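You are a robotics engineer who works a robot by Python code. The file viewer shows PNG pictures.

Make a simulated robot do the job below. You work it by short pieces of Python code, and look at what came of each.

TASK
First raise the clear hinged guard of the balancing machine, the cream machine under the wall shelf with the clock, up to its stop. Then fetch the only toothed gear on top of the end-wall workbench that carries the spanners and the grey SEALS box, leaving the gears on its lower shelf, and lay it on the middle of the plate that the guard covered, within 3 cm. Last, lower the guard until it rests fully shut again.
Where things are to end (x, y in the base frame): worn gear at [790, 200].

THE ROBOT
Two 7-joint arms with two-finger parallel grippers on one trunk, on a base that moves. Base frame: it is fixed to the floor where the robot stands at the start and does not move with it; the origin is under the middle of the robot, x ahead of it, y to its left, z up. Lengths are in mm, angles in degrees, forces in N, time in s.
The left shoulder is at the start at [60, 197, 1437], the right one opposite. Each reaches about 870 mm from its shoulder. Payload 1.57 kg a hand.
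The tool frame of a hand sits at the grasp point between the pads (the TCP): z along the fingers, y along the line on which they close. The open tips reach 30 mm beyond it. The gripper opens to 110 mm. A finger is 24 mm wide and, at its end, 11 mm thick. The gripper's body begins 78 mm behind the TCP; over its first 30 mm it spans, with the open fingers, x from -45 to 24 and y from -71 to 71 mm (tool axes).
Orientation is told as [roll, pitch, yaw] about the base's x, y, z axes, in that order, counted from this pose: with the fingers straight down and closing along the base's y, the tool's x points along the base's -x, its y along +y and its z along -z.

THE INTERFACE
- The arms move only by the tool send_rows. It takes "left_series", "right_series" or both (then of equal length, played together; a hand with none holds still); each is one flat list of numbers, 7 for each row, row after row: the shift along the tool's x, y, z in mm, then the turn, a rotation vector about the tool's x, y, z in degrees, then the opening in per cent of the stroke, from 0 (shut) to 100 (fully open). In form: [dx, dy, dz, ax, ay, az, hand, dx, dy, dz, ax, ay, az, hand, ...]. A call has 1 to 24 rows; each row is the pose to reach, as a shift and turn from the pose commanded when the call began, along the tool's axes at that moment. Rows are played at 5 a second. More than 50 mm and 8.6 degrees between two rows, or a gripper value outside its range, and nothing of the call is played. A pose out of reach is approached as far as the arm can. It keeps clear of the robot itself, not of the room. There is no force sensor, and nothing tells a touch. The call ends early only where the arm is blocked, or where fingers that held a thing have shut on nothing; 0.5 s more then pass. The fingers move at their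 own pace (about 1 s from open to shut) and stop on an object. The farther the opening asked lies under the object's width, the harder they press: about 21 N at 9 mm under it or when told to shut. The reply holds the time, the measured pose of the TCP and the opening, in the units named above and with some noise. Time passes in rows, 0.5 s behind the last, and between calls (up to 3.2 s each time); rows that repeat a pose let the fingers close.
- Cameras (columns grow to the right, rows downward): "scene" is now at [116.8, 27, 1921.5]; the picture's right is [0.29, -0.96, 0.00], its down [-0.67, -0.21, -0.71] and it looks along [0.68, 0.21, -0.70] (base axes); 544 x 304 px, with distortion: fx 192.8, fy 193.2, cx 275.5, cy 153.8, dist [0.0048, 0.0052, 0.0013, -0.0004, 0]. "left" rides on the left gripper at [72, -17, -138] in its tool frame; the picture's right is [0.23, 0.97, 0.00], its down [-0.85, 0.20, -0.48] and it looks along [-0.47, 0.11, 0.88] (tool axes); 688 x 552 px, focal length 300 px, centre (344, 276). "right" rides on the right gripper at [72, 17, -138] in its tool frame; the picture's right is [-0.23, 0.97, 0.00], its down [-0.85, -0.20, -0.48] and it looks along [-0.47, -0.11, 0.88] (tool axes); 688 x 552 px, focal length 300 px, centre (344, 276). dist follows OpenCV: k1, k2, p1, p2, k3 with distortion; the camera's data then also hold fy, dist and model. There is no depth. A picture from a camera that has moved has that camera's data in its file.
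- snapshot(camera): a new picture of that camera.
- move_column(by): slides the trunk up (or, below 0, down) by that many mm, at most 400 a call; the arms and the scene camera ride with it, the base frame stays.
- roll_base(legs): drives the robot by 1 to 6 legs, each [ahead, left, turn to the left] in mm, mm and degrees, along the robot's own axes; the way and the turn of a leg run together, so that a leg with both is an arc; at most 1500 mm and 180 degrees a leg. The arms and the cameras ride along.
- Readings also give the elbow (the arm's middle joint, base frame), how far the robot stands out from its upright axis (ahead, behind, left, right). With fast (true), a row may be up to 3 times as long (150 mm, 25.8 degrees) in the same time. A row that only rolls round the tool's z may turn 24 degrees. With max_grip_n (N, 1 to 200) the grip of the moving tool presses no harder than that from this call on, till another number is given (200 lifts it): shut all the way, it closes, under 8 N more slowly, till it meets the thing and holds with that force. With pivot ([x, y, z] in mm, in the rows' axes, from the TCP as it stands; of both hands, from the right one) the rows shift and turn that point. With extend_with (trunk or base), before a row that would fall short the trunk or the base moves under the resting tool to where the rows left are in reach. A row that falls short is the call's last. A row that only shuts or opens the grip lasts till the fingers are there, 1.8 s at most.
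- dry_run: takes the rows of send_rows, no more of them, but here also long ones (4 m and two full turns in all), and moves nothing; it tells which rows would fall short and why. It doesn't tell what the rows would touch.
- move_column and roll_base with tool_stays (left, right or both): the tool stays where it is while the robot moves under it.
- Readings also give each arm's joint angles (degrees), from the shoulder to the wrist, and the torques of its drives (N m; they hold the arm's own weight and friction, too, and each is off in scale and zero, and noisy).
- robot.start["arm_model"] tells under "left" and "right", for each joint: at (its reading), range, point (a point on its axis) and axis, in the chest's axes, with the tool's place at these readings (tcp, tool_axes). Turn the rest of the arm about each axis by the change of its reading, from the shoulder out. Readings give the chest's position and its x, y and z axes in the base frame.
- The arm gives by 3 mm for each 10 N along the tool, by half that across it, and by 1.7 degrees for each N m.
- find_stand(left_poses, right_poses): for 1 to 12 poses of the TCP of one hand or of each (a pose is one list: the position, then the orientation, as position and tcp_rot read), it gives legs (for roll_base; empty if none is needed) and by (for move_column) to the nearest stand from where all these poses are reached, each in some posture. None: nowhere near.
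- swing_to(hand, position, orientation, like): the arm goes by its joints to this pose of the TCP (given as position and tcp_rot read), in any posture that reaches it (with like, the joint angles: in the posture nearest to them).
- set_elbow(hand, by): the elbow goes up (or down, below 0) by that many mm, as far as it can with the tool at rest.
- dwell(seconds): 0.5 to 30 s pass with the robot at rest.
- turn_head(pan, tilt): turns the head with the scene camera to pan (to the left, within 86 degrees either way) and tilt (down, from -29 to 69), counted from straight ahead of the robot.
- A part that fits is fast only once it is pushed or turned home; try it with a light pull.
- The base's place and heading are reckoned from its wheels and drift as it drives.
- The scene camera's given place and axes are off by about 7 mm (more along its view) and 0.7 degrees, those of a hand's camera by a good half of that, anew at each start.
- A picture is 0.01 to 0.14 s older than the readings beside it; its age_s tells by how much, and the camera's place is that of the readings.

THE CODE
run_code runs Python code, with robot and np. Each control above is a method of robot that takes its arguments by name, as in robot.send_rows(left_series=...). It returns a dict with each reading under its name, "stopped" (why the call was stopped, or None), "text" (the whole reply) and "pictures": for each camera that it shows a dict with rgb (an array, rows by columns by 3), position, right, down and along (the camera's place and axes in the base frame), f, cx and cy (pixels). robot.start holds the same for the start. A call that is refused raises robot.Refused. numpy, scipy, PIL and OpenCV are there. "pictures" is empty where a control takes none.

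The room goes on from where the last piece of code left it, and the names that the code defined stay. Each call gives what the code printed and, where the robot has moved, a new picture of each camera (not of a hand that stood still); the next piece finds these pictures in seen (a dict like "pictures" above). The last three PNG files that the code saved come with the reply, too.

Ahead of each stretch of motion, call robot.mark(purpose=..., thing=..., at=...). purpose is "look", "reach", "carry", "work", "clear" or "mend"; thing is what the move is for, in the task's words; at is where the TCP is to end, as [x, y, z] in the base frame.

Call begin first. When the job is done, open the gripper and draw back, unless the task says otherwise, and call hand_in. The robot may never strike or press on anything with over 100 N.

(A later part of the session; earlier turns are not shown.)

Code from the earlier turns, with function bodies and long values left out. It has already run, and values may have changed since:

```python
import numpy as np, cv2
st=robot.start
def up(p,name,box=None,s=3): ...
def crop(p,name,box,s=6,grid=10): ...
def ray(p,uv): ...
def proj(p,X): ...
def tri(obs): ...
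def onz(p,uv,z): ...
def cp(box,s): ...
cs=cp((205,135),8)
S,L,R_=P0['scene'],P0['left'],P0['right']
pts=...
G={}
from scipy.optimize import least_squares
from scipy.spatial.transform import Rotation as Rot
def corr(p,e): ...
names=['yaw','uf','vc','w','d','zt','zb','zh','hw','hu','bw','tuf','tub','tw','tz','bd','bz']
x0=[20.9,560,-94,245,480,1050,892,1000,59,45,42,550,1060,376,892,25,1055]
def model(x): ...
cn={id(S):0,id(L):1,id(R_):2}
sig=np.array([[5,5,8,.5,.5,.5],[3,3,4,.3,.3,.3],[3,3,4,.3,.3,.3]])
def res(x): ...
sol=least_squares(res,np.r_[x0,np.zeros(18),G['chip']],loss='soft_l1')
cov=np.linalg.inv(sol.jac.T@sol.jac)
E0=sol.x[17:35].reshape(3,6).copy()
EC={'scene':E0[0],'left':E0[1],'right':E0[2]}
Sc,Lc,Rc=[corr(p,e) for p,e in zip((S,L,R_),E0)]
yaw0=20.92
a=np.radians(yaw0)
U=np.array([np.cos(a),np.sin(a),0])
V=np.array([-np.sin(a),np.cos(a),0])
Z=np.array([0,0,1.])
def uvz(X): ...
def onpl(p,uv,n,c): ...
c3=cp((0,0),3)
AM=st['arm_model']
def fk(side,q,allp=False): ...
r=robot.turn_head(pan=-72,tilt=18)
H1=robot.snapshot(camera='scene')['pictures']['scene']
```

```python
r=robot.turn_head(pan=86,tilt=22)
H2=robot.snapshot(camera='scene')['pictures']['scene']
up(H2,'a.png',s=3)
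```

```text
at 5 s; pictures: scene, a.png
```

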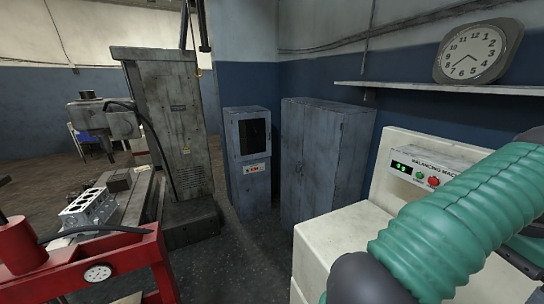

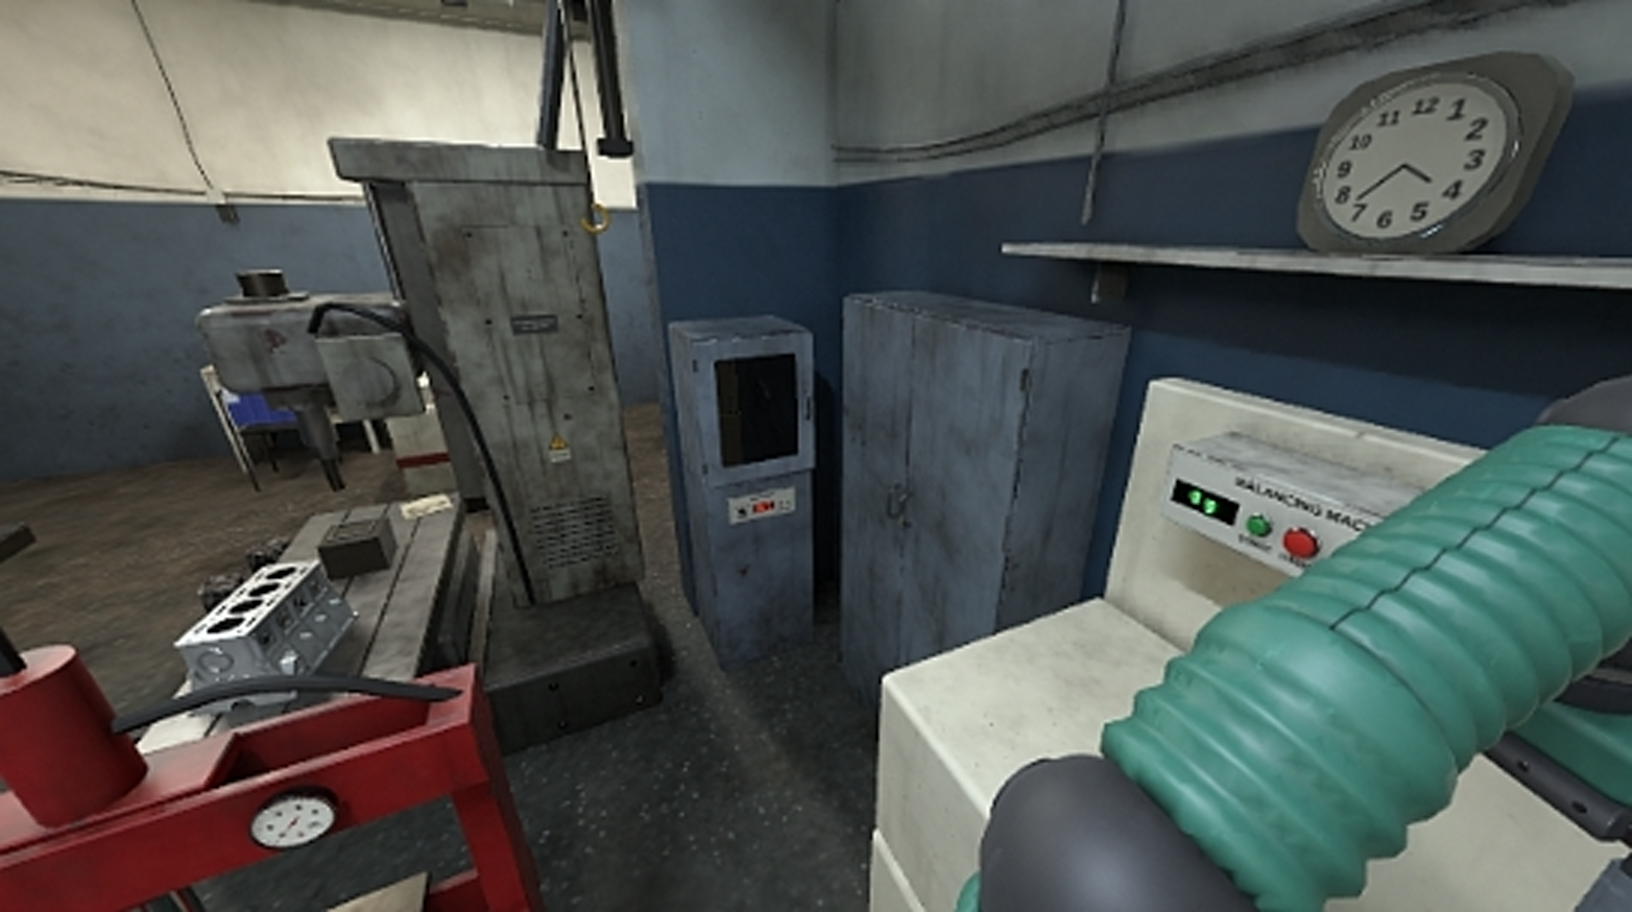

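```python
H1c,H2c=corr(H1,EC['scene']),corr(H2,EC['scene'])
print('green corner floor',uvz(onz(Rc,(165,155),0)),uvz(onz(Rc,(96,268),0)),uvz(onz(H1c,c3(793,760),0)),'top',uvz(tri([(Rc,(88,166)),(H1c,c3(882,887))])[0]))
print('endwall',uvz(onz(H2c,c3(688,600),0)),'mill base',uvz(onz(H2c,c3(662,702),0)),'far wall',uvz(onz(H1c,c3(800,385),0)))
for z in (1200,1400,1500):print('press',uvz(onz(H2c,c3(472,720),z)))
def Rz(d): return Rot.from_euler('z',d,degrees=True).as_matrix()
def ik(side,T,A,q0,wq=0.05):
    lo,hi=np.array(AM[side]['range']).T
    def f(q):
        t,a_=fk(side,q)
        return np.r_[t-T,Rot.from_matrix(a_@A.T).as_rotvec()*300,wq*(q-q0)]
    s=least_squares(f,np.clip(q0,lo+2.1,hi-2.1),bounds=(lo+2,hi-2),max_nfev=60)
    return s.x,np.linalg.norm(s.fun[:6])
def toolM(phi,sg=1):  # in machine axes
    p=np.radians(phi);z=np.array([np.cos(p),0,-np.sin(p)]);x=np.array([0,sg,0.]);return np.array([x,np.cross(z,x),z]).T
def barM(th,H=(1020,1040),B=(522,993),v=-100):
    t=np.radians(th);du,dz=B[0]-H[0],B[1]-H[1]
    return np.array([H[0]+du*np.cos(t)+dz*np.sin(t),v,H[1]-du*np.sin(t)+dz*np.cos(t)])
def trial(rel,bu,bv,cz,phi0,phi1,sg=1,side='left',show=True):
    Rb=Rz(rel);c=np.array([bu,bv,cz]);out=[]
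    q=np.array([-rel,40,0,40,0,60,0. if sg==0 else 80*sg])
    for th in np.linspace(98,0,8):
        A=toolM(phi0+(phi1-phi0)*th/95,sg);T=barM(th)-10*A[:,2]
        q,e=ik(side,Rb.T@(T-c),Rb.T@A,q)
        el=Rb@fk(side,q,True)[2][3]+c
        if show:print(round(th),q,round(e,1),'elbow',el)
for rel,bu,bv in [(-55,100,-170),(-55,100,-300),(-65,120,-250),(-55,100,-30)]:
    print(rel,bu,bv,'sh',Rz(rel)@[58,197,0]+[bu,bv,0],'corner',(Rz(rel)@[322,245,0])[0]+bu)
    trial(rel,bu,bv,1436,45,42)
```

```text
green corner floor [ -142.  -1123.1     0. ] [   70.7 -2070.3     0. ] [   60.4 -2054.6     0. ] top [ -164.9 -1119.    549.2]
endwall [ 528.4 2874.2    0. ] mill base [ 254.  2177.6    0. ] far wall [   -76.  -10453.8      0. ]
press [-144.8  994.9 1200. ]
press [ -86.6  755.2 1400. ]
press [ -57.4  635.4 1500. ]
-55 100 -170 sh [ 294.6 -104.5    0. ] corner 485.3838633558398
98 [ 58.6  54.1  15.6  21.1 -15.1  57.5 -87.5] 0.4 elbow [ 565.2  -97.1 1592.2]
84 [ 67.   18.6  15.   82.3  -9.2  32.3 -84.2] 0.1 elbow [ 423.9  -86.  1720.9]
70 [ 68.   -1.6  12.  114.    2.6  20.5 -92.9] 0.1 elbow [ 320.3 -105.7 1748.7]
56 [ 57.7 -15.8   1.4 140.3   8.    8.9 -98.6] 0.1 elbow [ 243.1 -107.6 1745.6]
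42 [ 54.8 -12.9  -2.  145.    5.   10.5 -96.6] 73.2 elbow [ 258.7 -103.  1747.8]
28 [ 79.1  13.1  19.9 145.   -2.2  -6.6 -94.4] 144.0 elbow [ 392.2  -73.3 1732.3]
14 [  78.7   98.4    1.5  145.   -20.5 -113.  -114.2] 91.2 elbow [ 570.9   15.8 1356.8]
0 [  79.1   99.4    3.5  141.8  -14.9 -102.4 -113.7] 0.0 elbow [ 569.3   16.  1351.9]
-55 100 -300 sh [ 294.6 -234.5    0. ] corner 485.3838633558398
98 [  70.5   58.6   16.3   13.3   -4.9   60.2 -102.5] 10.7 elbow [ 569.  -168.6 1570.1]
84 [  86.2   23.1   20.3   76.5    6.4   35.6 -109.5] 0.1 elbow [ 430.1 -165.8 1710. ]
70 [  95.1    3.3   18.5  108.6   33.9   27.6 -136.7] 0.1 elbow [ 340.1 -209.6 1745.3]
56 [  77.5   -8.7   -7.7  133.8   59.7   23.9 -170. ] 0.5 elbow [ 280.4 -234.6 1749.5]
42 [  28.9  -16.   -60.6  145.    46.4   14.6 -170. ] 38.7 elbow [ 245.1 -176.4 1740.4]
28 [  -8.4  -16.  -104.7  145.    37.6   13.2 -170. ] 105.8 elbow [ 281.8 -134.8 1733.1]
14 [ -44.4  -16.  -140.9  145.    38.4   10.4 -170. ] 177.8 elbow [ 333.6 -127.5 1728.1]
0 [ -47.3  -16.  -145.   145.    36.8   11.2 -170. ] 269.3 elbow [ 337.3 -127.8 1727.7]
-65 120 -250 sh [ 323.1 -219.3    0. ] corner 478.12848810448446
98 [ 88.6  46.8  31.8  38.1 -18.7  51.1 -95.6] 0.2 elbow [ 556.  -137.2 1627.8]
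84 [ 110.3   18.9   37.9   85.5   -2.5   32.6 -102.4] 0.1 elbow [ 426.8 -143.8 1722. ]
70 [ 113.3   -2.9   25.7  115.    39.    28.  -140.6] 0.2 elbow [ 344.2 -216.9 1749. ]
56 [  94.1  -14.9   -1.9  139.4   59.8   25.1 -170. ] 0.3 elbow [ 281.7 -239.9 1746.5]
42 [  51.7  -16.   -52.   145.    44.2   21.8 -170. ] 57.7 elbow [ 265.4 -176.9 1741.6]
28 [   7.8  -16.  -102.7  145.    34.1   18.3 -170. ] 122.2 elbow [ 300.5 -122.  1733.4]
14 [ -30.7  -16.  -140.9  145.    35.1   14.1 -170. ] 189.5 elbow [ 355.2 -109.7 1728.1]
0 [ -33.9  -16.  -145.   145.    33.4   14.4 -170. ] 276.8 elbow [ 359.3 -110.  1727.7]
-55 100 -30 sh [294.6  35.5   0. ] corner 485.3838633558398
98 [ 42.1  58.4   5.2  13.4 -16.7  60.4 -74.7] 10.8 elbow [ 568.8  -30.8 1570.4]
84 [ 38.6  22.2   1.   76.4 -21.8  37.1 -60.7] 0.1 elbow [ 437.2   -7.4 1711.7]
70 [ 34.2   3.2   1.8 108.6 -36.7  28.3 -41. ] 0.1 elbow [ 342.5   15.7 1745.4]
56 [ 36.1  -8.6  11.3 133.8 -59.3  23.6 -10.1] 0.1 elbow [ 279.7   33.  1749.5]
42 [ 28.8  -4.3  17.6 145.  -77.4  30.1  22.1] 34.6 elbow [ 298.1   21.4 1749.5]
28 [  7.1  25.6  14.6 145.  -96.5  48.2  65.7] 74.6 elbow [ 397.5  -92.8 1702.8]
14 [   0.2   63.4   13.9  145.  -121.8   71.4  108. ] 41.9 elbow [ 455.7 -209.1 1545.8]
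0 [   0.4   85.3    7.9  135.2 -136.5   77.7  119. ] 0.0 elbow [ 470.6 -222.3 1428.3]
at 5 s; pictures: none, as the robot has not moved
```

```python
print('wheel L',onz(Lc,(330,91.5),76),onz(Lc,(340,76),76),onz(Lc,(341,30),300),'wheel R',onz(Rc,(317,118),76),onz(Rc,(307.5,99),76),'nose',onz(Rc,(357,101),200),onz(Lc,(288,66),200))
crop(L,'a.png',(200,0,360,110),s=8);crop(R_,'b.png',(280,10,440,130),s=8)
lo,hi=np.array(AM['left']['range']).T
ths=np.array([0,14,28,42,56,70,84,97.])
def opt(rel,clear=45,czs=(1300,1490),sg=1):
    Rb=Rz(rel);bu=503-clear-(Rb@[300,260,0])[0]
    def f(x):
        bv,cz=x[:2];ph=x[2:10];Q=x[10:].reshape(8,7);c=np.array([bu,bv,cz]);r=[]
        for th,p,q in zip(ths,ph,Q):
            A=toolM(p,sg);T=barM(th)-10*A[:,2];t,a_=fk('left',q)
            r+=list(t-Rb.T@(T-c))+list(Rot.from_matrix(a_@(Rb.T@A).T).as_rotvec()*300)
            r+=list(.15*np.maximum(0,18-(q-lo)))+list(.15*np.maximum(0,18-(hi-q)))+[.15*max(0,35-q[3]),.3*max(0,abs(p-th)-50),.05*max(0,25-abs(q[5]))]
        r+=list(.02*np.diff(Q,axis=0).ravel())+list(.04*np.diff(ph-ths))+[.003*(cz-1436)]
        return np.array(r)
    Q0=np.array([np.linspace(a_,b_,8) for a_,b_ in zip([110,60,0,120,80,60,-120*sg],[80,45,20,40,0,55,-100*sg])]).T
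    s=least_squares(f,np.r_[0,1430,np.full(8,50.),np.array([np.linspace(a_,b_,8) for a_,b_ in zip([0,60,0,120,-110,70,80],[50,45,0,40,-20,55,-70])]).T.ravel()],bounds=(np.r_[-600,czs[0],np.full(8,0),np.tile(lo,8)],np.r_[500,czs[1],np.full(8,90),np.tile(hi,8)]),max_nfev=40)
    print('rel',rel,'bu',round(bu),'bv,cz',s.x[:2],'cost',round(s.cost,1),'phi',s.x[2:10],'sh',Rb@[58,197,0]+[bu,s.x[0],0]);print(s.x[10:].reshape(8,7))
    return s
import time
t=time.time()
for rel in (-45,-70,-90): opt(rel);print(time.time()-t)
```

```text
wheel L [290.5 204.8  76. ] [218.8 237.3  76. ] [ 91.8 215.4 300. ] wheel R [ 287.3 -217.2   76. ] [ 196.5 -240.4   76. ] nose [263.8  -9.4 200. ] [245.7  16.2 200. ]
rel -45 bu 62 bv,cz [ -35.1 1490. ] cost 23.8 phi [50.  65.7 68.9 59.7 63.3 61.1 48.5 30.2] sh [242.3  63.2   0. ]
[[  -6.8   86.1    1.6  121.6 -143.    61.1  113.6]
 [  17.1   53.    13.   139.2 -141.1   39.7   87.7]
 [  21.3   25.6   12.9  140.   -99.2   17.5   41.5]
 [  26.2   11.    15.3  134.6  -66.4   20.7    3.7]
 [  36.5   13.3   19.   109.4  -26.9   36.6  -45.2]
 [  36.2   25.6   16.3   80.   -22.9   50.   -57.2]
 [  32.9   40.3   11.2   54.4  -26.    48.1  -61. ]
 [  29.8   61.7    3.1   24.1  -26.2   38.   -62.7]]
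4.515087366104126
rel -70 bu 111 bv,cz [ 132.8 1490. ] cost 8.7 phi [46.2 53.8 69.5 66.  67.1 63.9 54.7 40.3] sh [316.  145.7   0. ]
[[  -1.1   86.4    8.6  113.1 -118.5   59.4  108.4]
 [  10.1   59.2   14.6  134.3 -117.4   52.9   98.7]
 [  29.5   27.2   18.6  137.4  -80.3   25.7   42.9]
 [  38.4   12.2   20.7  129.9  -47.1   31.9    0.6]
 [  46.1   12.    18.6  109.7  -27.2   44.6  -31.3]
 [  47.3   21.5   13.7   84.7  -24.1   54.6  -44.8]
 [  46.5   36.1    8.8   58.1  -26.    56.8  -52.2]
 [  46.2   55.4    4.8   29.4  -29.4   51.6  -56. ]]
8.783920049667358
rel -90 bu 198 bv,cz [ 282.7 1490. ] cost 3.5 phi [48.1 54.4 59.9 62.5 65.8 64.6 57.6 46.4] sh [395.  224.7   0. ]
[[  0.9  83.9   7.7 100.5 -93.7  49.7  95.6]
 [  8.   58.4  11.1 120.9 -90.5  45.   87.7]
 [ 20.1  33.6  15.  129.3 -73.5  39.9  59.4]
 [ 32.7  16.6  16.  124.9 -49.8  41.8  21.2]
 [ 41.7  12.6  10.7 108.8 -30.5  49.8 -13.3]
 [ 45.2  19.6   3.   86.6 -23.1  58.2 -33. ]
 [ 48.8  32.8  -2.5  61.9 -21.3  61.1 -44.3]
 [ 53.3  50.7  -5.4  34.5 -22.2  59.4 -50.2]]
12.203200101852417
at 5 s; pictures: a.png, b.png
```

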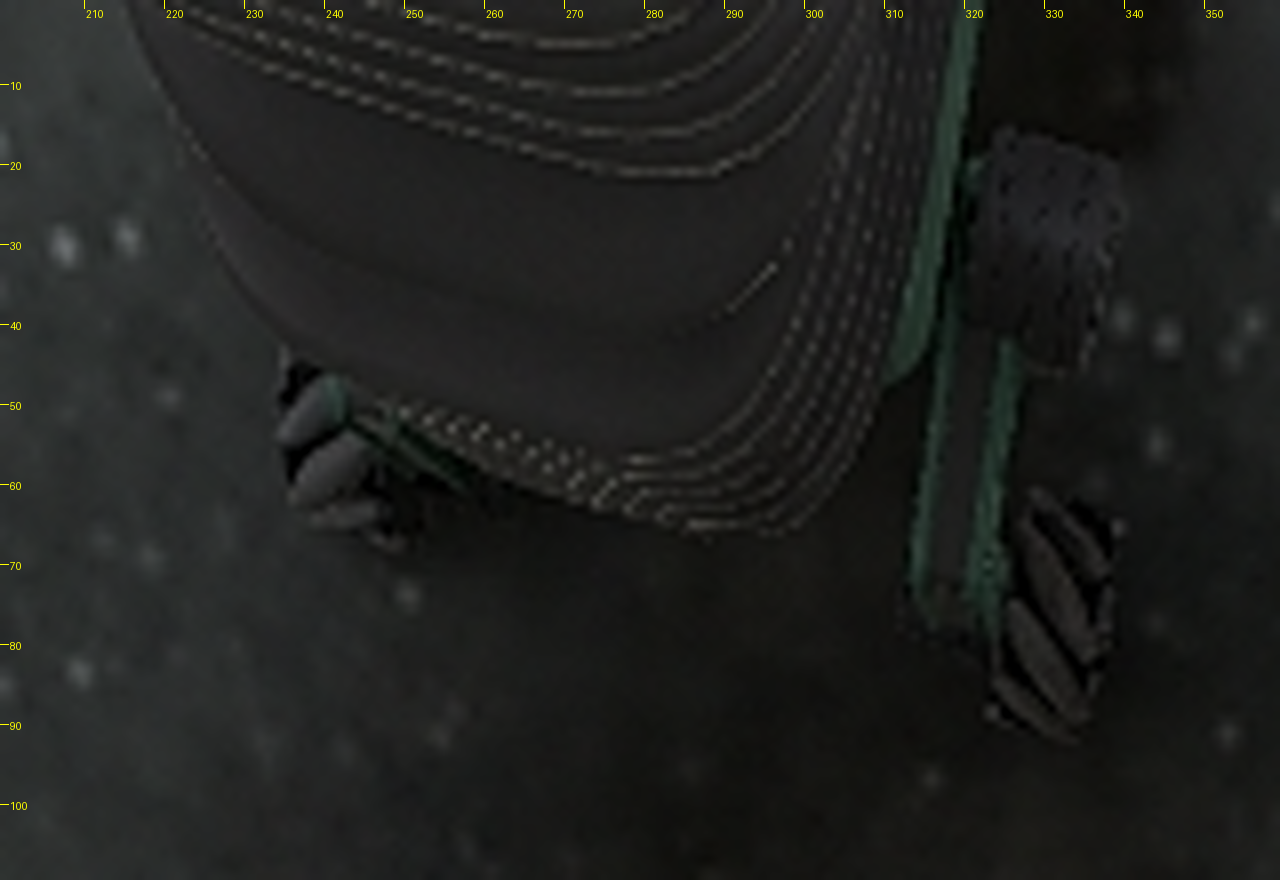

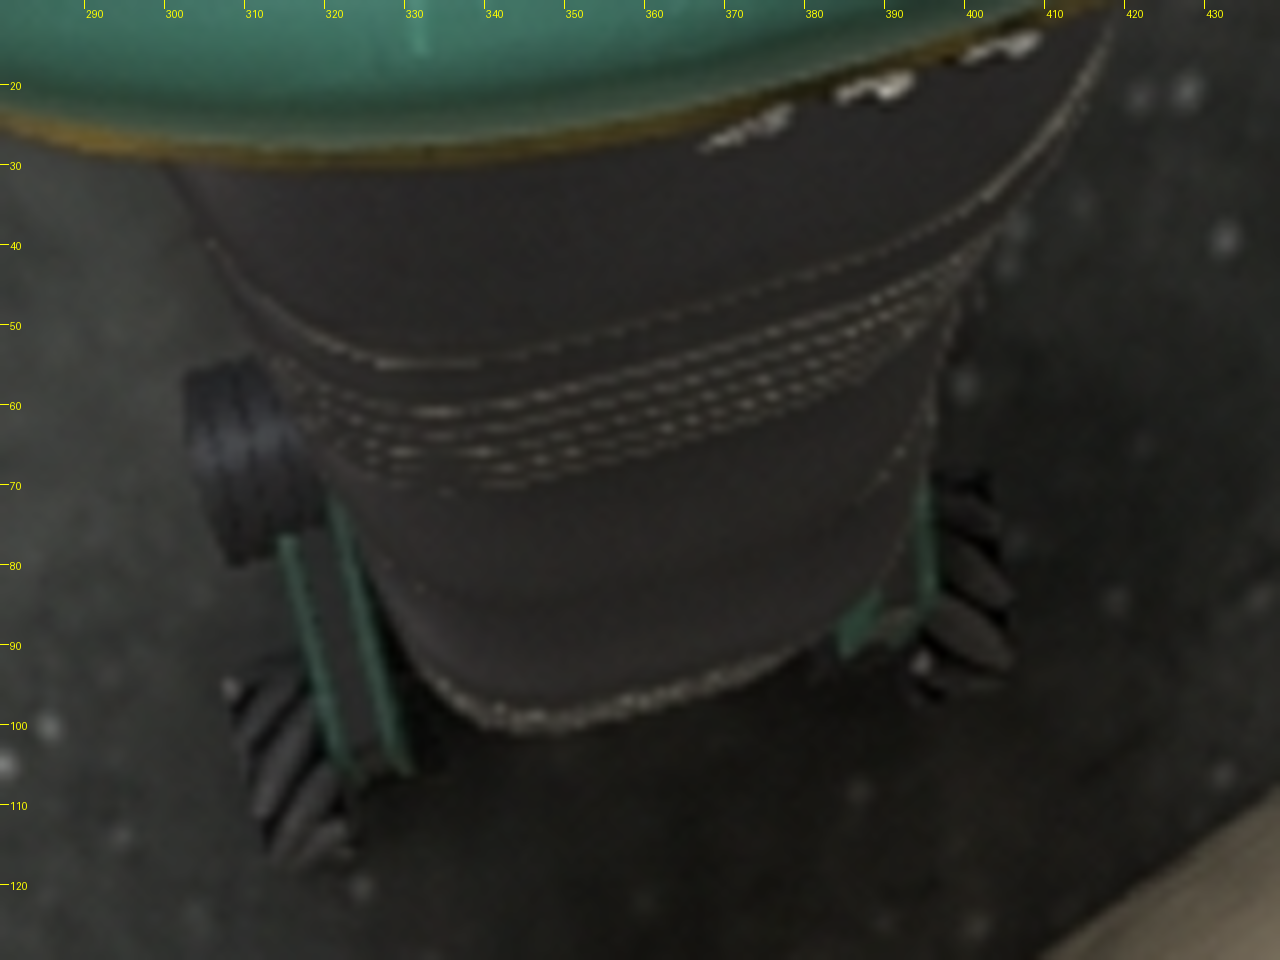

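```python
robot.mark(purpose='look',thing='floor beside the balancing machine',at=st['left_position'])
r=robot.turn_head(pan=86,tilt=55)
H3=robot.snapshot(camera='scene')['pictures']['scene'];H3c=corr(H3,EC['scene'])
def gam(p,g=.6):
    a=p['rgb'] if isinstance(p,dict) else p
    return (255*(a/255.)**g).astype(np.uint8)
up(gam(H3),'a.png',s=3)
print([uvz(onz(Lc,q,0)) for q in [(688,0),(500,0),(400,0),(0,0)]])
```

```text
[array([ 203.2, 1712. ,    0. ]), array([ 95. , 886.8,   0. ]), array([ 37.2, 446.2,   0. ]), array([ -195.2, -1326.9,     0. ])]
at 6 s; pictures: scene, a.png
```

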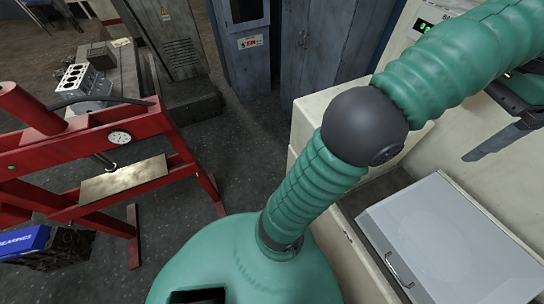

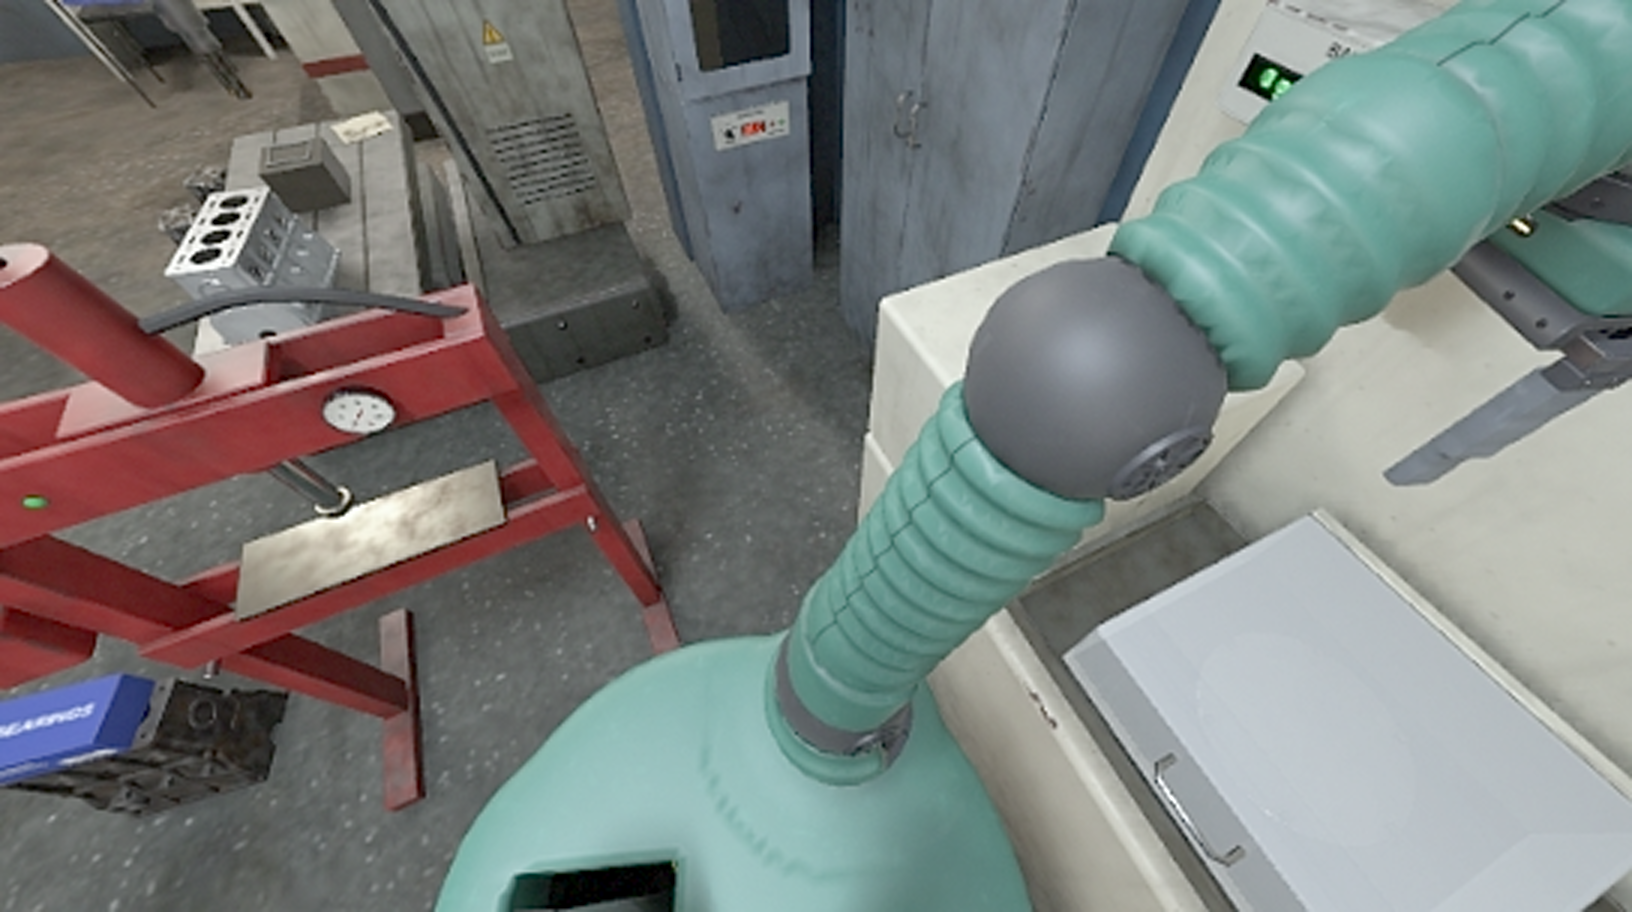

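```python
for n,q,z in [('foot2 near',(388,812),0),('foot2 near',(424,797),0),('foot2 far',(405,610),40),('foot1 far',(638,520),40),('foot1 side',(680,645),30),('post2',(385,718),40),('post1',(645,606),40),('block',(268,778),0),('block',(125,815),0),('block',(0,790),100)]:
    print(n,uvz(onz(H3c,c3(*q),z)))
R0=np.diag([-1,1,-1.])
def rpy2R(r): return Rot.from_euler('xyz',r,degrees=True).as_matrix()@R0
def R2rpy(A): return Rot.from_matrix(A@R0.T).as_euler('xyz',degrees=True)
def pose(r,side='left'): return np.array(r[side+'_position'],float),rpy2R(r[side+'_tcp_rot'])
def rows(p0,wps):
    T0,A0=p0;o=[]
    for T,A,g in wps:o+=list(A0.T@(T-T0))+list(Rot.from_matrix(A0.T@A).as_rotvec(degrees=True))+[g]
    return [float(round(x,3)) for x in o]
def phis(th): return np.interp(th,[0,20,45,70,85,100],[45,54,60,60,53,42])
def dr(rel,bu,bv,cz):
    Rb=Rz(rel);c=np.array([bu,bv,cz]);ch=np.array(r['chest position']);w=[]
    cv=lambda T,A,g:(Rb.T@(T-c)+ch,Rb.T@A,g)
    A=toolM(45);w.append(cv(barM(0)-70*A[:,2],A,40))
    for th in range(0,101,5):
        A=toolM(phis(th));w.append(cv(barM(th)-10*A[:,2],A,10))
    d=robot.dry_run(left_series=rows(pose(r),w));print(rel,bu,bv,cz,d['text'])
dr(-80,150,210,1485);dr(-80,150,280,1485);dr(-90,160,300,1485);dr(-70,125,160,1485)
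```

```text
foot2 near [-992.  701.    0.]
foot2 near [-900.  696.    0.]
foot2 far [-898.9 1284.6   40. ]
foot1 far [-117.  1284.1   40. ]
foot1 side [-115.4  783.3   30. ]
post2 [-969.6  951.8   40. ]
post1 [-181.1  954.7   40. ]
block [-1294.2   942.8     0. ]
block [-1630.5  1013.4    -0. ]
block [-1833.4  1176.6   100. ]
-80 150 210 1485 left hand would fall short: row 22 (row 22: the arm is stretched; short by 14.0 mm and 1.0 degrees; the last pose is in reach with the trunk moved by 50.0 mm; with extend_with the robot looks for a place from which the rows are in reach)
-80 150 280 1485 left hand would fall short: row 20, 21, 22 (row 20: the arm is stretched; short by 5.0 mm and 0.0 degrees; no clear posture reaches the last pose from here; it does with the base 71.0 mm ahead and 71.0 to the left; it does with the tool turned by [18.0, -18.0, -16.0] degrees about the base axes; with extend_with the robot looks for a place from which the rows are in reach)
-90 160 300 1485 left hand would fall short: row 21, 22 (row 21: the arm is stretched; short by 22.0 mm and 2.0 degrees; no clear posture reaches the last pose from here; it does with the base 71.0 mm ahead and 71.0 to the left; it does with the tool turned by [21.0, -14.0, -16.0] degrees about the base axes; with extend_with the robot looks for a place from which the rows are in reach)
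-70 125 160 1485 left hand would fall short: row 22 (row 22: the arm is stretched; short by 42.0 mm and 4.0 degrees; no clear posture reaches the last pose from here; it does with the base 71.0 mm ahead and 71.0 to the left; it does with the tool turned by [28.0, -10.0, 0.0] degrees about the base axes; with extend_with the robot looks for a place from which the rows are in reach)
at 6 s; pictures: scene
```

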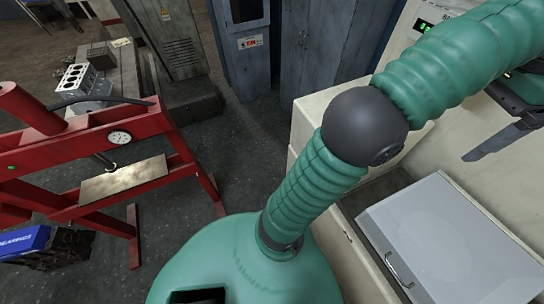

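```python
def leg(frm,to):
    d=Rz(-frm[2])[:2,:2]@(np.array(to[:2])-np.array(frm[:2]));dh=(to[2]-frm[2]+180)%360-180
    t=np.radians(dh);k=1 if abs(t)<1e-6 else (t/2)/np.sin(t/2)
    v=k*Rz(-dh/2)[:2,:2]@d
    return [float(round(v[0],1)),float(round(v[1],1)),float(round(dh,2))]
def M2W(u,v,z=0): return U*u+V*v+Z*z
dr(-80,150,190,1485)
tgt=M2W(150,190);lg=leg(r['robot x, y, heading'],[tgt[0],tgt[1],yaw0-80]);print(tgt,lg)
robot.mark(purpose='reach',thing='handle of the clear hinged guard',at=[float(x) for x in M2W(515,-100,1000)])
r=robot.roll_base(legs=[lg]);print(r['stopped'],r['robot x, y, heading'])
r=robot.move_column(by=50)
r=robot.turn_head(pan=52,tilt=50);print(r['text'])
```

```text
-80 150 190 1485 every row is in reach
[ 72.3 231.    0. ] [-52.0, 249.3, -59.18]
None [73.5, 232.8, -59.3]
t: 12.1
left_position: [562.3, 26.1, 1670.5]
left_tcp_rot: [-0.1, 0.2, -59.3]
left_opening: 110.3
left_joint angles: [18.4, 11.6, 0.6, 59.9, -0.1, 108.4, -17.8]
left_joint torques: [-0.58, -9.02, 0.77, -6.17, -0.25, 0.0, -0.14]
left_elbow: [349.7, 214.5, 1785.2]
right_position: [181.7, -134.5, 1713.1]
right_tcp_rot: [0.0, 0.2, -59.3]
right_opening: 109.9
right_joint angles: [-13.9, 4.2, 5.0, 60.7, -0.4, 115.2, 18.7]
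right_joint torques: [0.05, -6.14, -0.06, -5.54, 0.01, 0.08, -0.03]
right_elbow: [-19.0, 37.6, 1796.3]
trunk travel left (down, up): [-982.0, 8.0]
robot x, y, heading: [73.5, 232.8, -59.3]
stands out: [470.0, 330.0, 386.0, 299.0]
chest position: [77.8, 229.1, 1485.4]
chest axes: [[0.5107, -0.8598, -0.0015], [0.8598, 0.5107, -0.0007], [0.0014, -0.0009, 1.0]]
head pan, tilt: [52.1, 49.9]
at 12 s; pictures: scene, right, left
```

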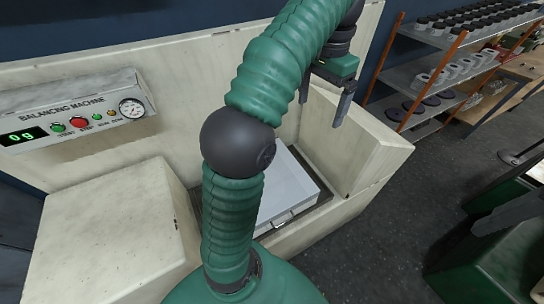

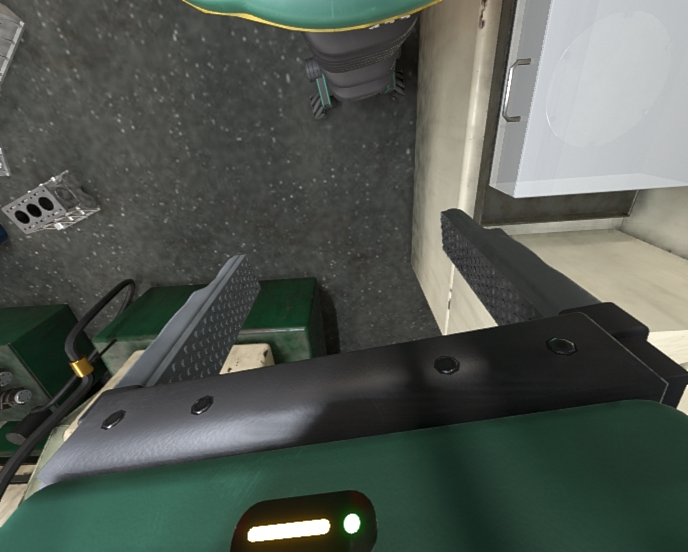

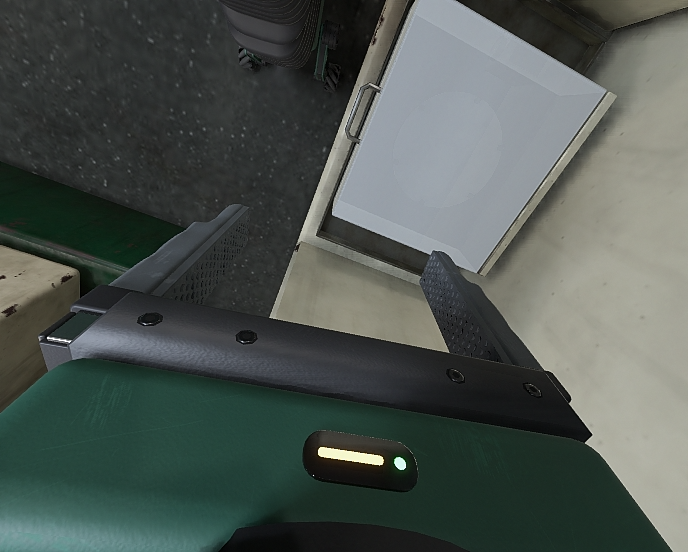

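```python
P1=dict(seen)
crop(P1['left'],'a.png',(320,0,630,295),s=5,grid=20)
crop(P1['right'],'b.png',(460,0,688,240),s=5,grid=20)
crop(P1['scene'],'c.png',(240,125,350,245),s=8)
```

```text
at 12 s; pictures: a.png, b.png, c.png
```

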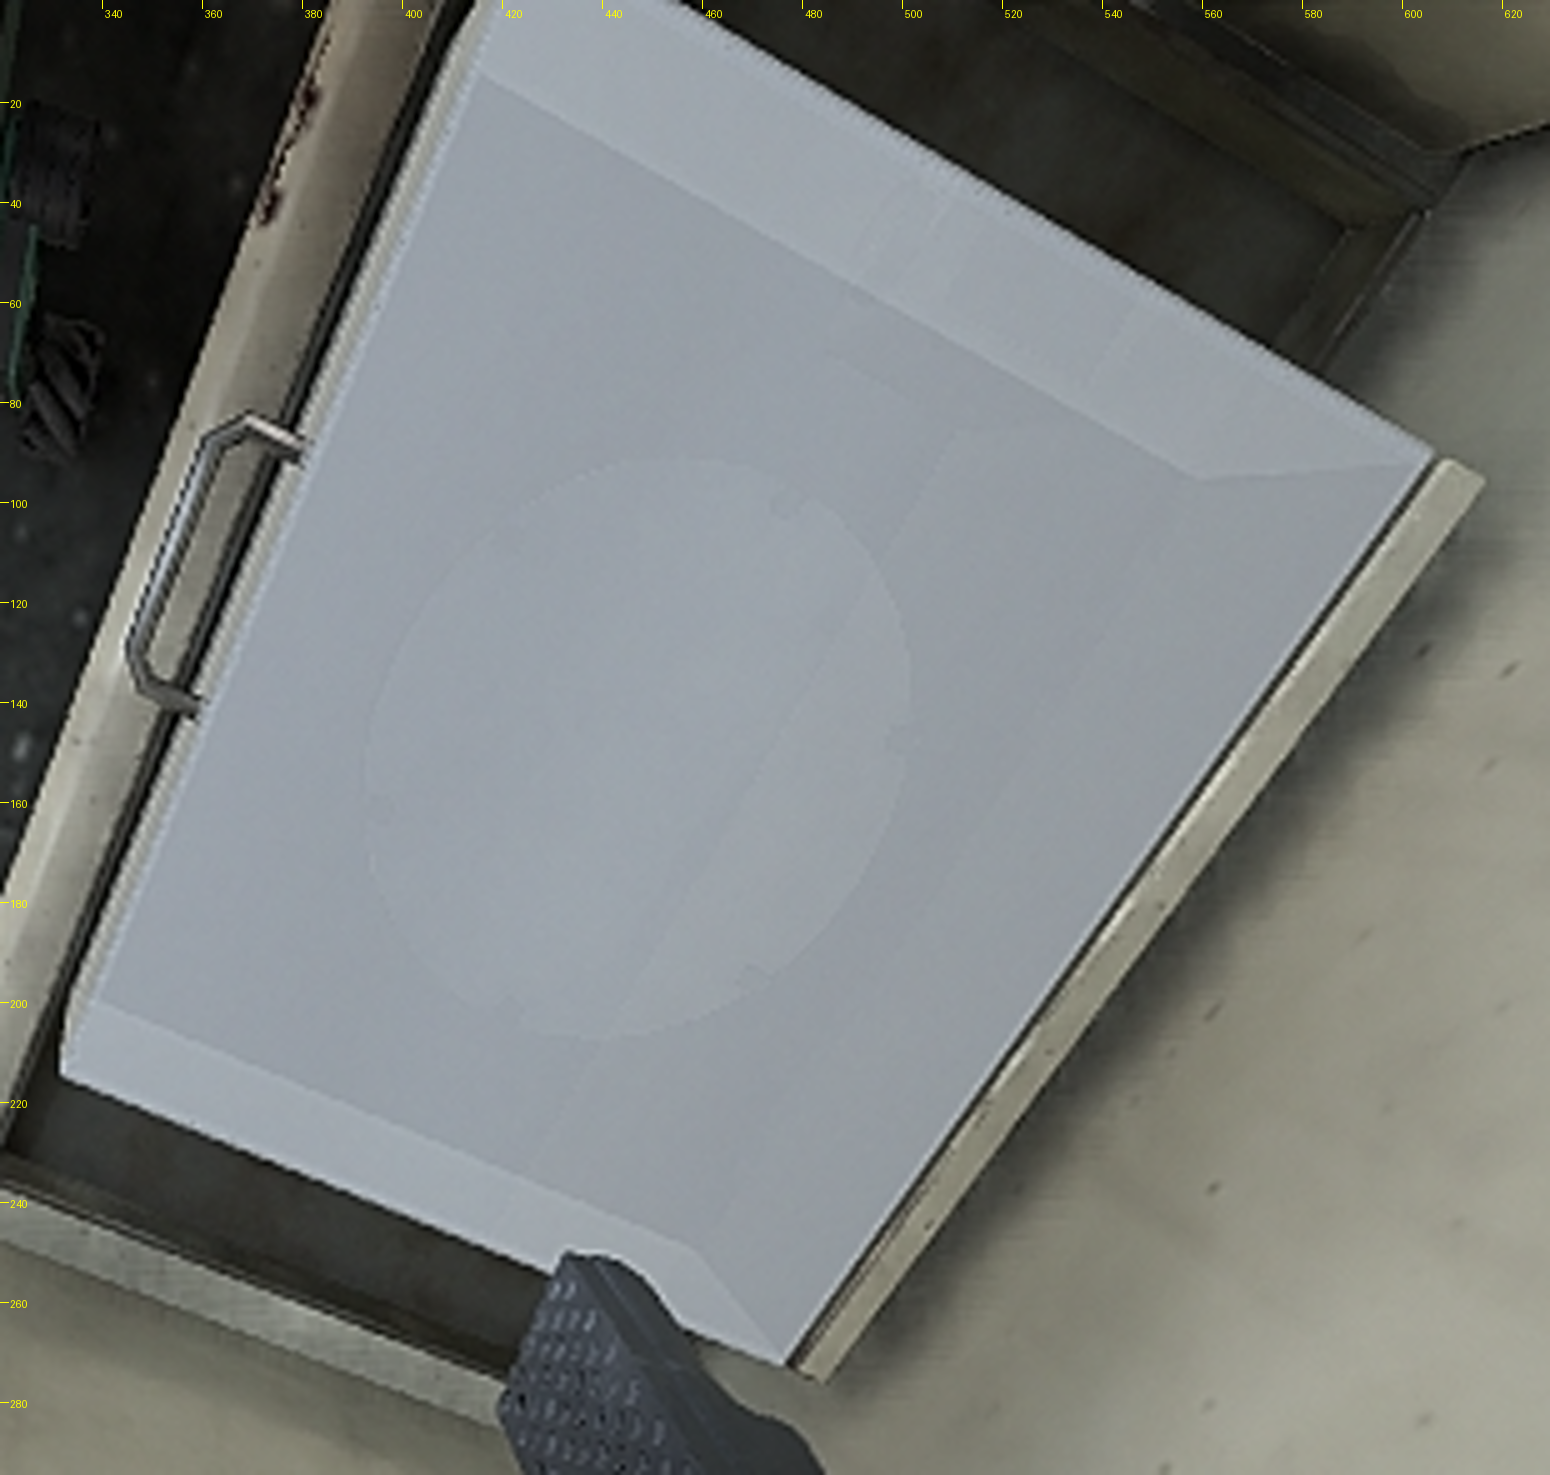

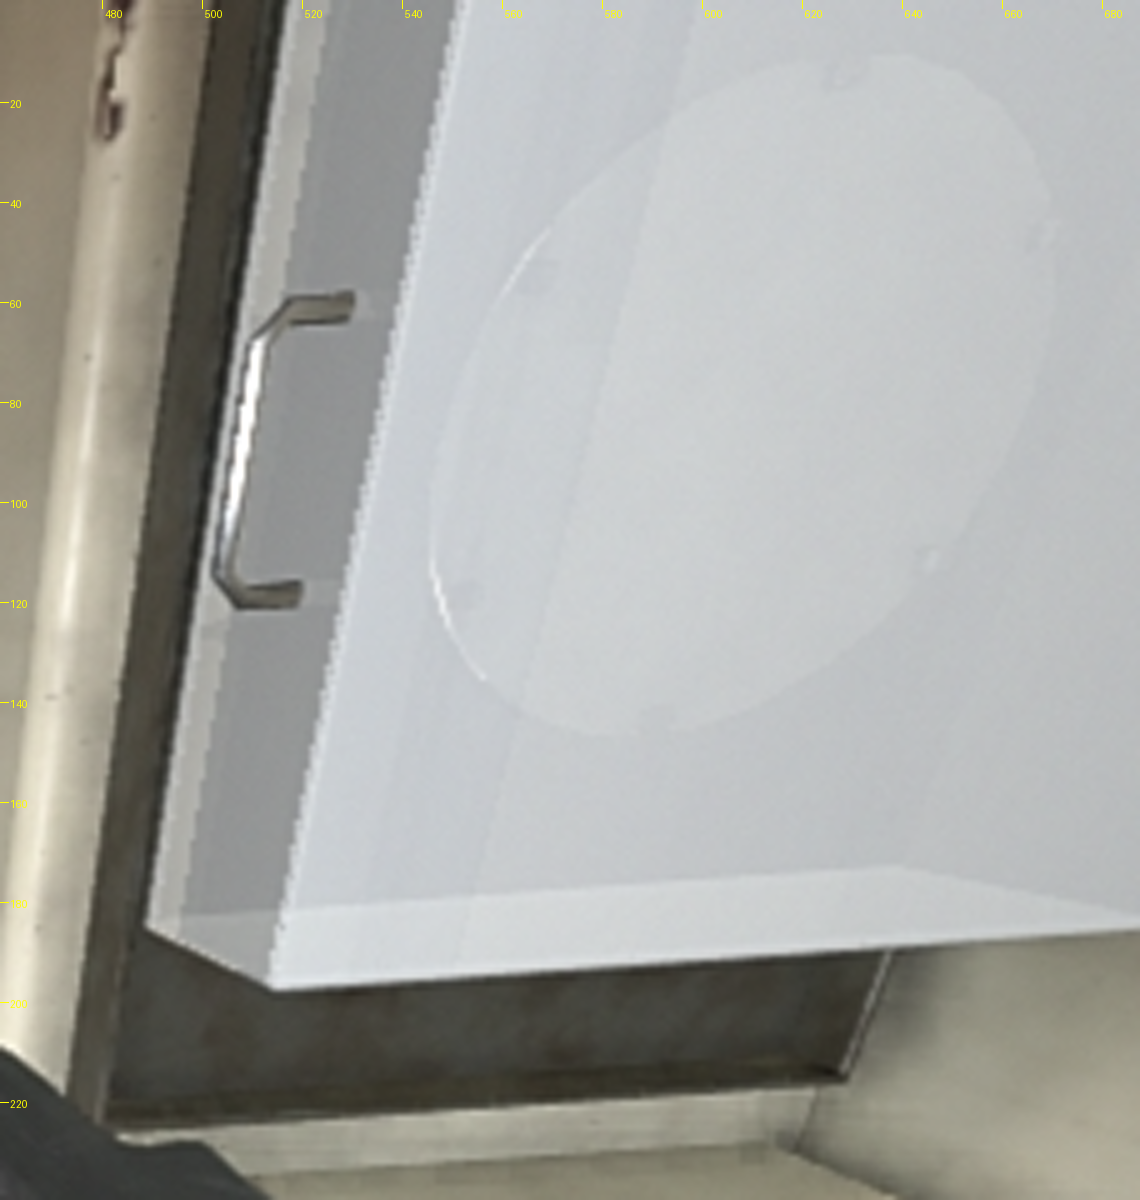

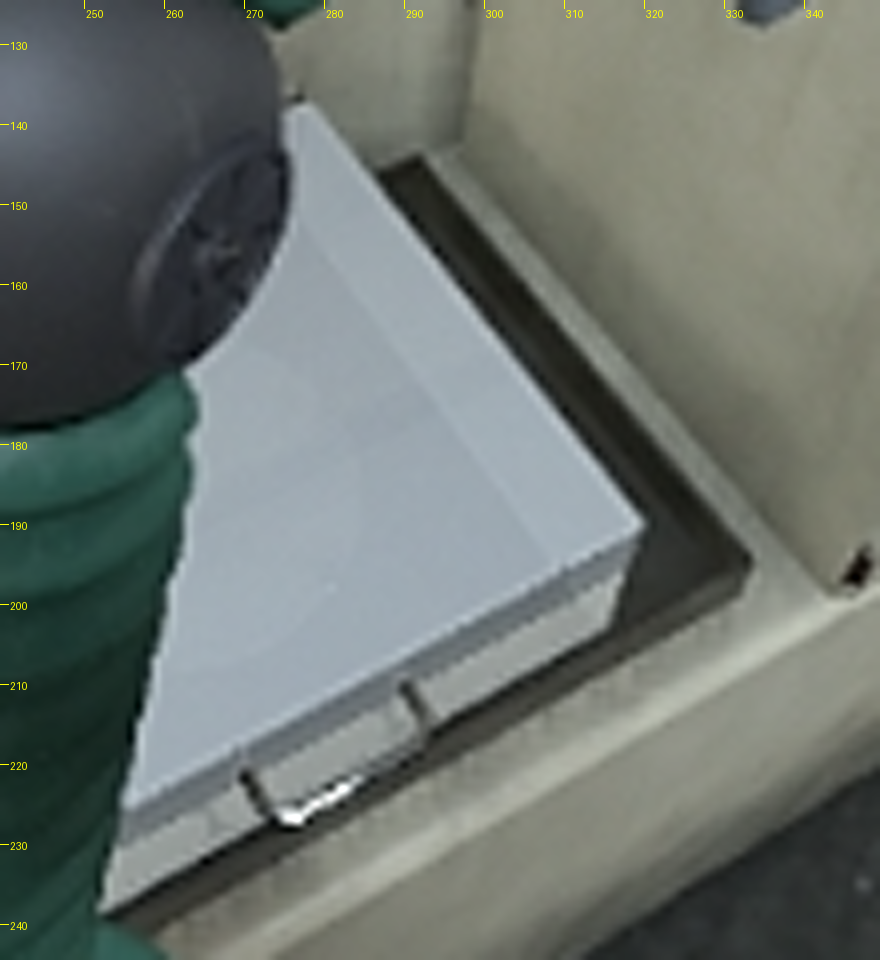

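```python
VW=[]  # (picture, camera, station, {feature:uv})
for p,cn_ in ((S,'scene'),(L,'left'),(R_,'right')):
    VW.append((p,cn_,0,{k:uv for k,o in pts.items() for pp,uv in o if pp is p}))
VW.append((H3,'scene',0,{'tFL':c3(1098,628),'bFL':c3(1063,657),'tBL':c3(1311,516),'hL':c3(1173,758),'hR':c3(1240,852),'chip':c3(1052,722)}))
c=cp((320,0),5)
VW.append((P1['left'],'left',1,{'tFR':c(60,1075),'tBR':c(784,1364),'tBL':c(1436,455),'hingeBL':c(1485,482),'hingeBR':c(822,1382),'hL':c(303,452),'hR':c(200,708),'barL':c(210,442),'barR':c(133,652),'trBL':c(1428,205),'chip':c(268,208)}))
c=cp((460,0),5)
VW.append((P1['right'],'right',1,{'tFR':c(272,991),'bFR':c(145,927),'hL':c(351,305),'hR':c(298,594),'barL':c(260,340),'barR':c(222,570),'trBR':c(848,1082),'chip':c(110,120)}))
c=cp((240,125),8)
VW.append((P1['scene'],'scene',1,{'tFR':c(646,522),'bFR':c(610,627),'tBR':c(310,101),'hL':c(246,773),'hR':c(405,685),'barL':c(292,820),'trFR':c(754,560),'trBR':c(419,152)}))
camidx={'scene':0,'left':1,'right':2}
def shift(p,o):
    q=dict(p);Rr=Rz(o[2]);q['position']=Rr@p['position']+[o[0],o[1],0]
    for k in('right','down','along'):q[k]=Rr@p[k]
    return q
def res2(x):
    M=model(x[:17]);E=x[17:35].reshape(3,6);M['chip']=x[35:38];o=x[38:41];N=x[41:].reshape(-1,3);r=[]
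    for (p,cn_,stn,ob),n in zip(VW,N):
        q=corr(p,E[camidx[cn_]]+np.r_[0,0,0,n])
        if stn==0:q=shift(q,o)
        for k,uv in ob.items(): r+=list((proj(q,M[k])-uv)/(1. if k.startswith('bar') else .5))
    return np.r_[r,(E/sig).ravel(),o/[8,8,1],N.ravel()/.07]
def fit2(x):
    s=least_squares(res2,np.r_[x[:41],np.zeros(3*len(VW))],loss='soft_l1')
    cov=np.linalg.inv(s.jac.T@s.jac)
    print({n:(round(float(v),1),round(float(e),1)) for n,v,e in zip(names,s.x,np.sqrt(np.diag(cov)))})
    with np.printoptions(precision=2):print(s.x[17:35].reshape(3,6),s.x[38:41],'rms',np.sqrt(np.mean(s.fun**2)),np.abs(s.fun).max())
    return s
sol2=fit2(np.r_[sol.x,0,0,0])
```

```text
{'yaw': (21.6, 0.2), 'uf': (563.9, 4.5), 'vc': (-102.2, 3.4), 'w': (248.4, 2.9), 'd': (458.8, 5.6), 'zt': (1033.2, 11.5), 'zb': (873.1, 13.3), 'zh': (985.2, 12.0), 'hw': (59.9, 0.8), 'hu': (40.7, 1.1), 'bw': (46.8, 1.1), 'tuf': (555.4, 4.9), 'tub': (1047.3, 11.4), 'tw': (385.4, 5.1), 'tz': (865.9, 14.7), 'bd': (27.7, 2.4), 'bz': (1034.7, 11.5)}
[[ 2.76 -5.76  1.82 -0.66  0.24  0.26]
 [-0.11  1.12 -5.01 -0.36  0.12 -0.36]
 [ 0.45 -3.02  7.15  0.11 -0.09  0.1 ]] [ 0.16 -3.49  0.66] rms 0.61094914000588 2.42664770045576
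at 12 s; pictures: none, as the robot has not moved
```

```python
def setM(s):
    global GM,yawM,RM,U,V,EC
    GM=dict(zip(names,s.x));yawM=GM['yaw'];RM=Rz(yawM);U,V=RM[:,0],RM[:,1]
    E=s.x[17:35].reshape(3,6);EC={'scene':E[0],'left':E[1],'right':E[2]}
setM(sol2)
from scipy.spatial.transform import Slerp
from scipy.interpolate import PchipInterpolator
CMD={'left':pose(r,'left'),'right':pose(r,'right')};GR={'left':100.,'right':100.}
def path(side,wps,step=42,ang=7.5,ease=True):
    Ts=[CMD[side][0]]+[np.array(w[0],float) for w in wps];As=[CMD[side][1]]+[w[1] for w in wps];gs=[GR[side]]+[w[2] for w in wps]
    d=[max(np.linalg.norm(Ts[i+1]-Ts[i])/step,np.degrees(Rot.from_matrix(As[i].T@As[i+1]).magnitude())/ang,1e-3) for i in range(len(wps))]
    s=np.r_[0,np.cumsum(d)];fT=PchipInterpolator(s,np.array(Ts));fA=Slerp(s,Rot.from_matrix(As))
    ss=np.linspace(0,s[-1],400);TT=fT(ss);AA=fA(ss)
    dl=np.maximum(np.linalg.norm(np.diff(TT,axis=0),axis=1)/step,np.degrees((AA[:-1].inv()*AA[1:]).magnitude())/ang)+1e-9;l=np.r_[0,np.cumsum(dl)]
    n=max(1,int(np.ceil(l[-1]+(1 if ease else 0))));w=np.ones(n)
    if ease and n>=3:w[0]=.55;w[-1]=.45
    sk=np.clip(np.interp(np.cumsum(w)/w.sum()*l[-1],l,ss),0,s[-1])
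    return [(fT(k),fA(k).as_matrix(),float(np.interp(k,s,gs))) for k in sk]
def play(side,pl,dry=False,**kw):
    global r
    if dry: 
        d=robot.dry_run(**{side+'_series':rows(CMD[side],pl[:24])});print(len(pl),d['text']);return d
    for i in range(0,len(pl),24):
        ch=pl[i:i+24]
        r=robot.send_rows(**{side+'_series':rows(CMD[side],ch)},**kw)
        GR[side]=ch[-1][2]
        if r['stopped']:
            print('STOPPED',r['stopped']);CMD[side]=pose(r,side);return r
        CMD[side]=(ch[-1][0],ch[-1][1])
    return r
def dev(side='left'):
    T,A=pose(r,side);Tc,Ac=CMD[side]
    return Ac.T@(T-Tc),Rot.from_matrix(Ac.T@A).as_rotvec(degrees=True)
def brief(side='left'):
    print('t',r['t'],'pos',r[side+'_position'],'uvz',uvz(np.array(r[side+'_position'])),'open',r[side+'_opening'],'dev',*dev(side),'\n q',r[side+'_joint angles'],'tau',r[side+'_joint torques'],'chest',r['chest position'])
fl=lambda X:[float(round(x,1)) for x in X]
B=M2W(GM['uf']-GM['hu'],GM['vc'],GM['zh']);A=RM@toolM(45)
pl=path('left',[(B-80*A[:,2],A,40)])
d=play('left',pl,dry=True)
if 'every row' in d['text']:
    robot.mark(purpose='reach',thing='handle of the clear hinged guard',at=fl(B-10*A[:,2]))
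    play('left',pl);brief()
```

```text
17 every row is in reach
t 17.0 pos [470.6, 77.5, 1042.7] uvz [ 466.1 -100.9 1042.7] open 43.5 dev [ 1.3  0.3 -0.9] [-0.1  0.1 -0.1] 
 q [-25.4, 76.7, -2.0, 118.0, -89.6, 41.1, 110.9] tau [0.02, -12.71, -0.82, 1.55, -0.04, 0.78, -0.2] chest [75.4, 228.0, 1485.3]
at 17 s; pictures: scene, left
```

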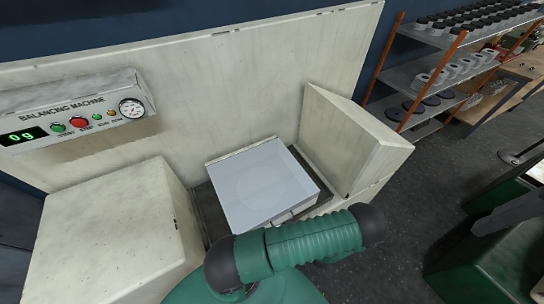

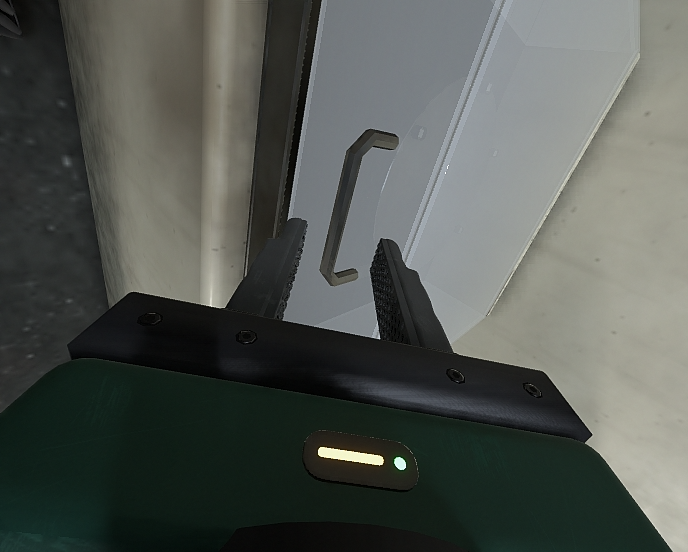

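```python
P2=dict(seen)
crop(gam(P2['left'],.8),'a.png',(270,110,430,310),s=6,grid=20)
crop(P2['left'],'b.png',(460,20,660,340),s=4,grid=20)
crop(P2['scene'],'c.png',(180,125,350,255),s=7)
q=corr(P2['left'],EC['left']);M=model(sol2.x[:17])
for k in('hL','hR','barL','barR','tBL','tBR'):print(k,proj(q,M[k]))
```

```text
hL [397.4 142.3]
hR [357.7 274.3]
barL [358.8 155.4]
barR [330.3 270.4]
tBL [640.   50.2]
tBR [485.4 317.1]
at 17 s; pictures: a.png, b.png, c.png
```

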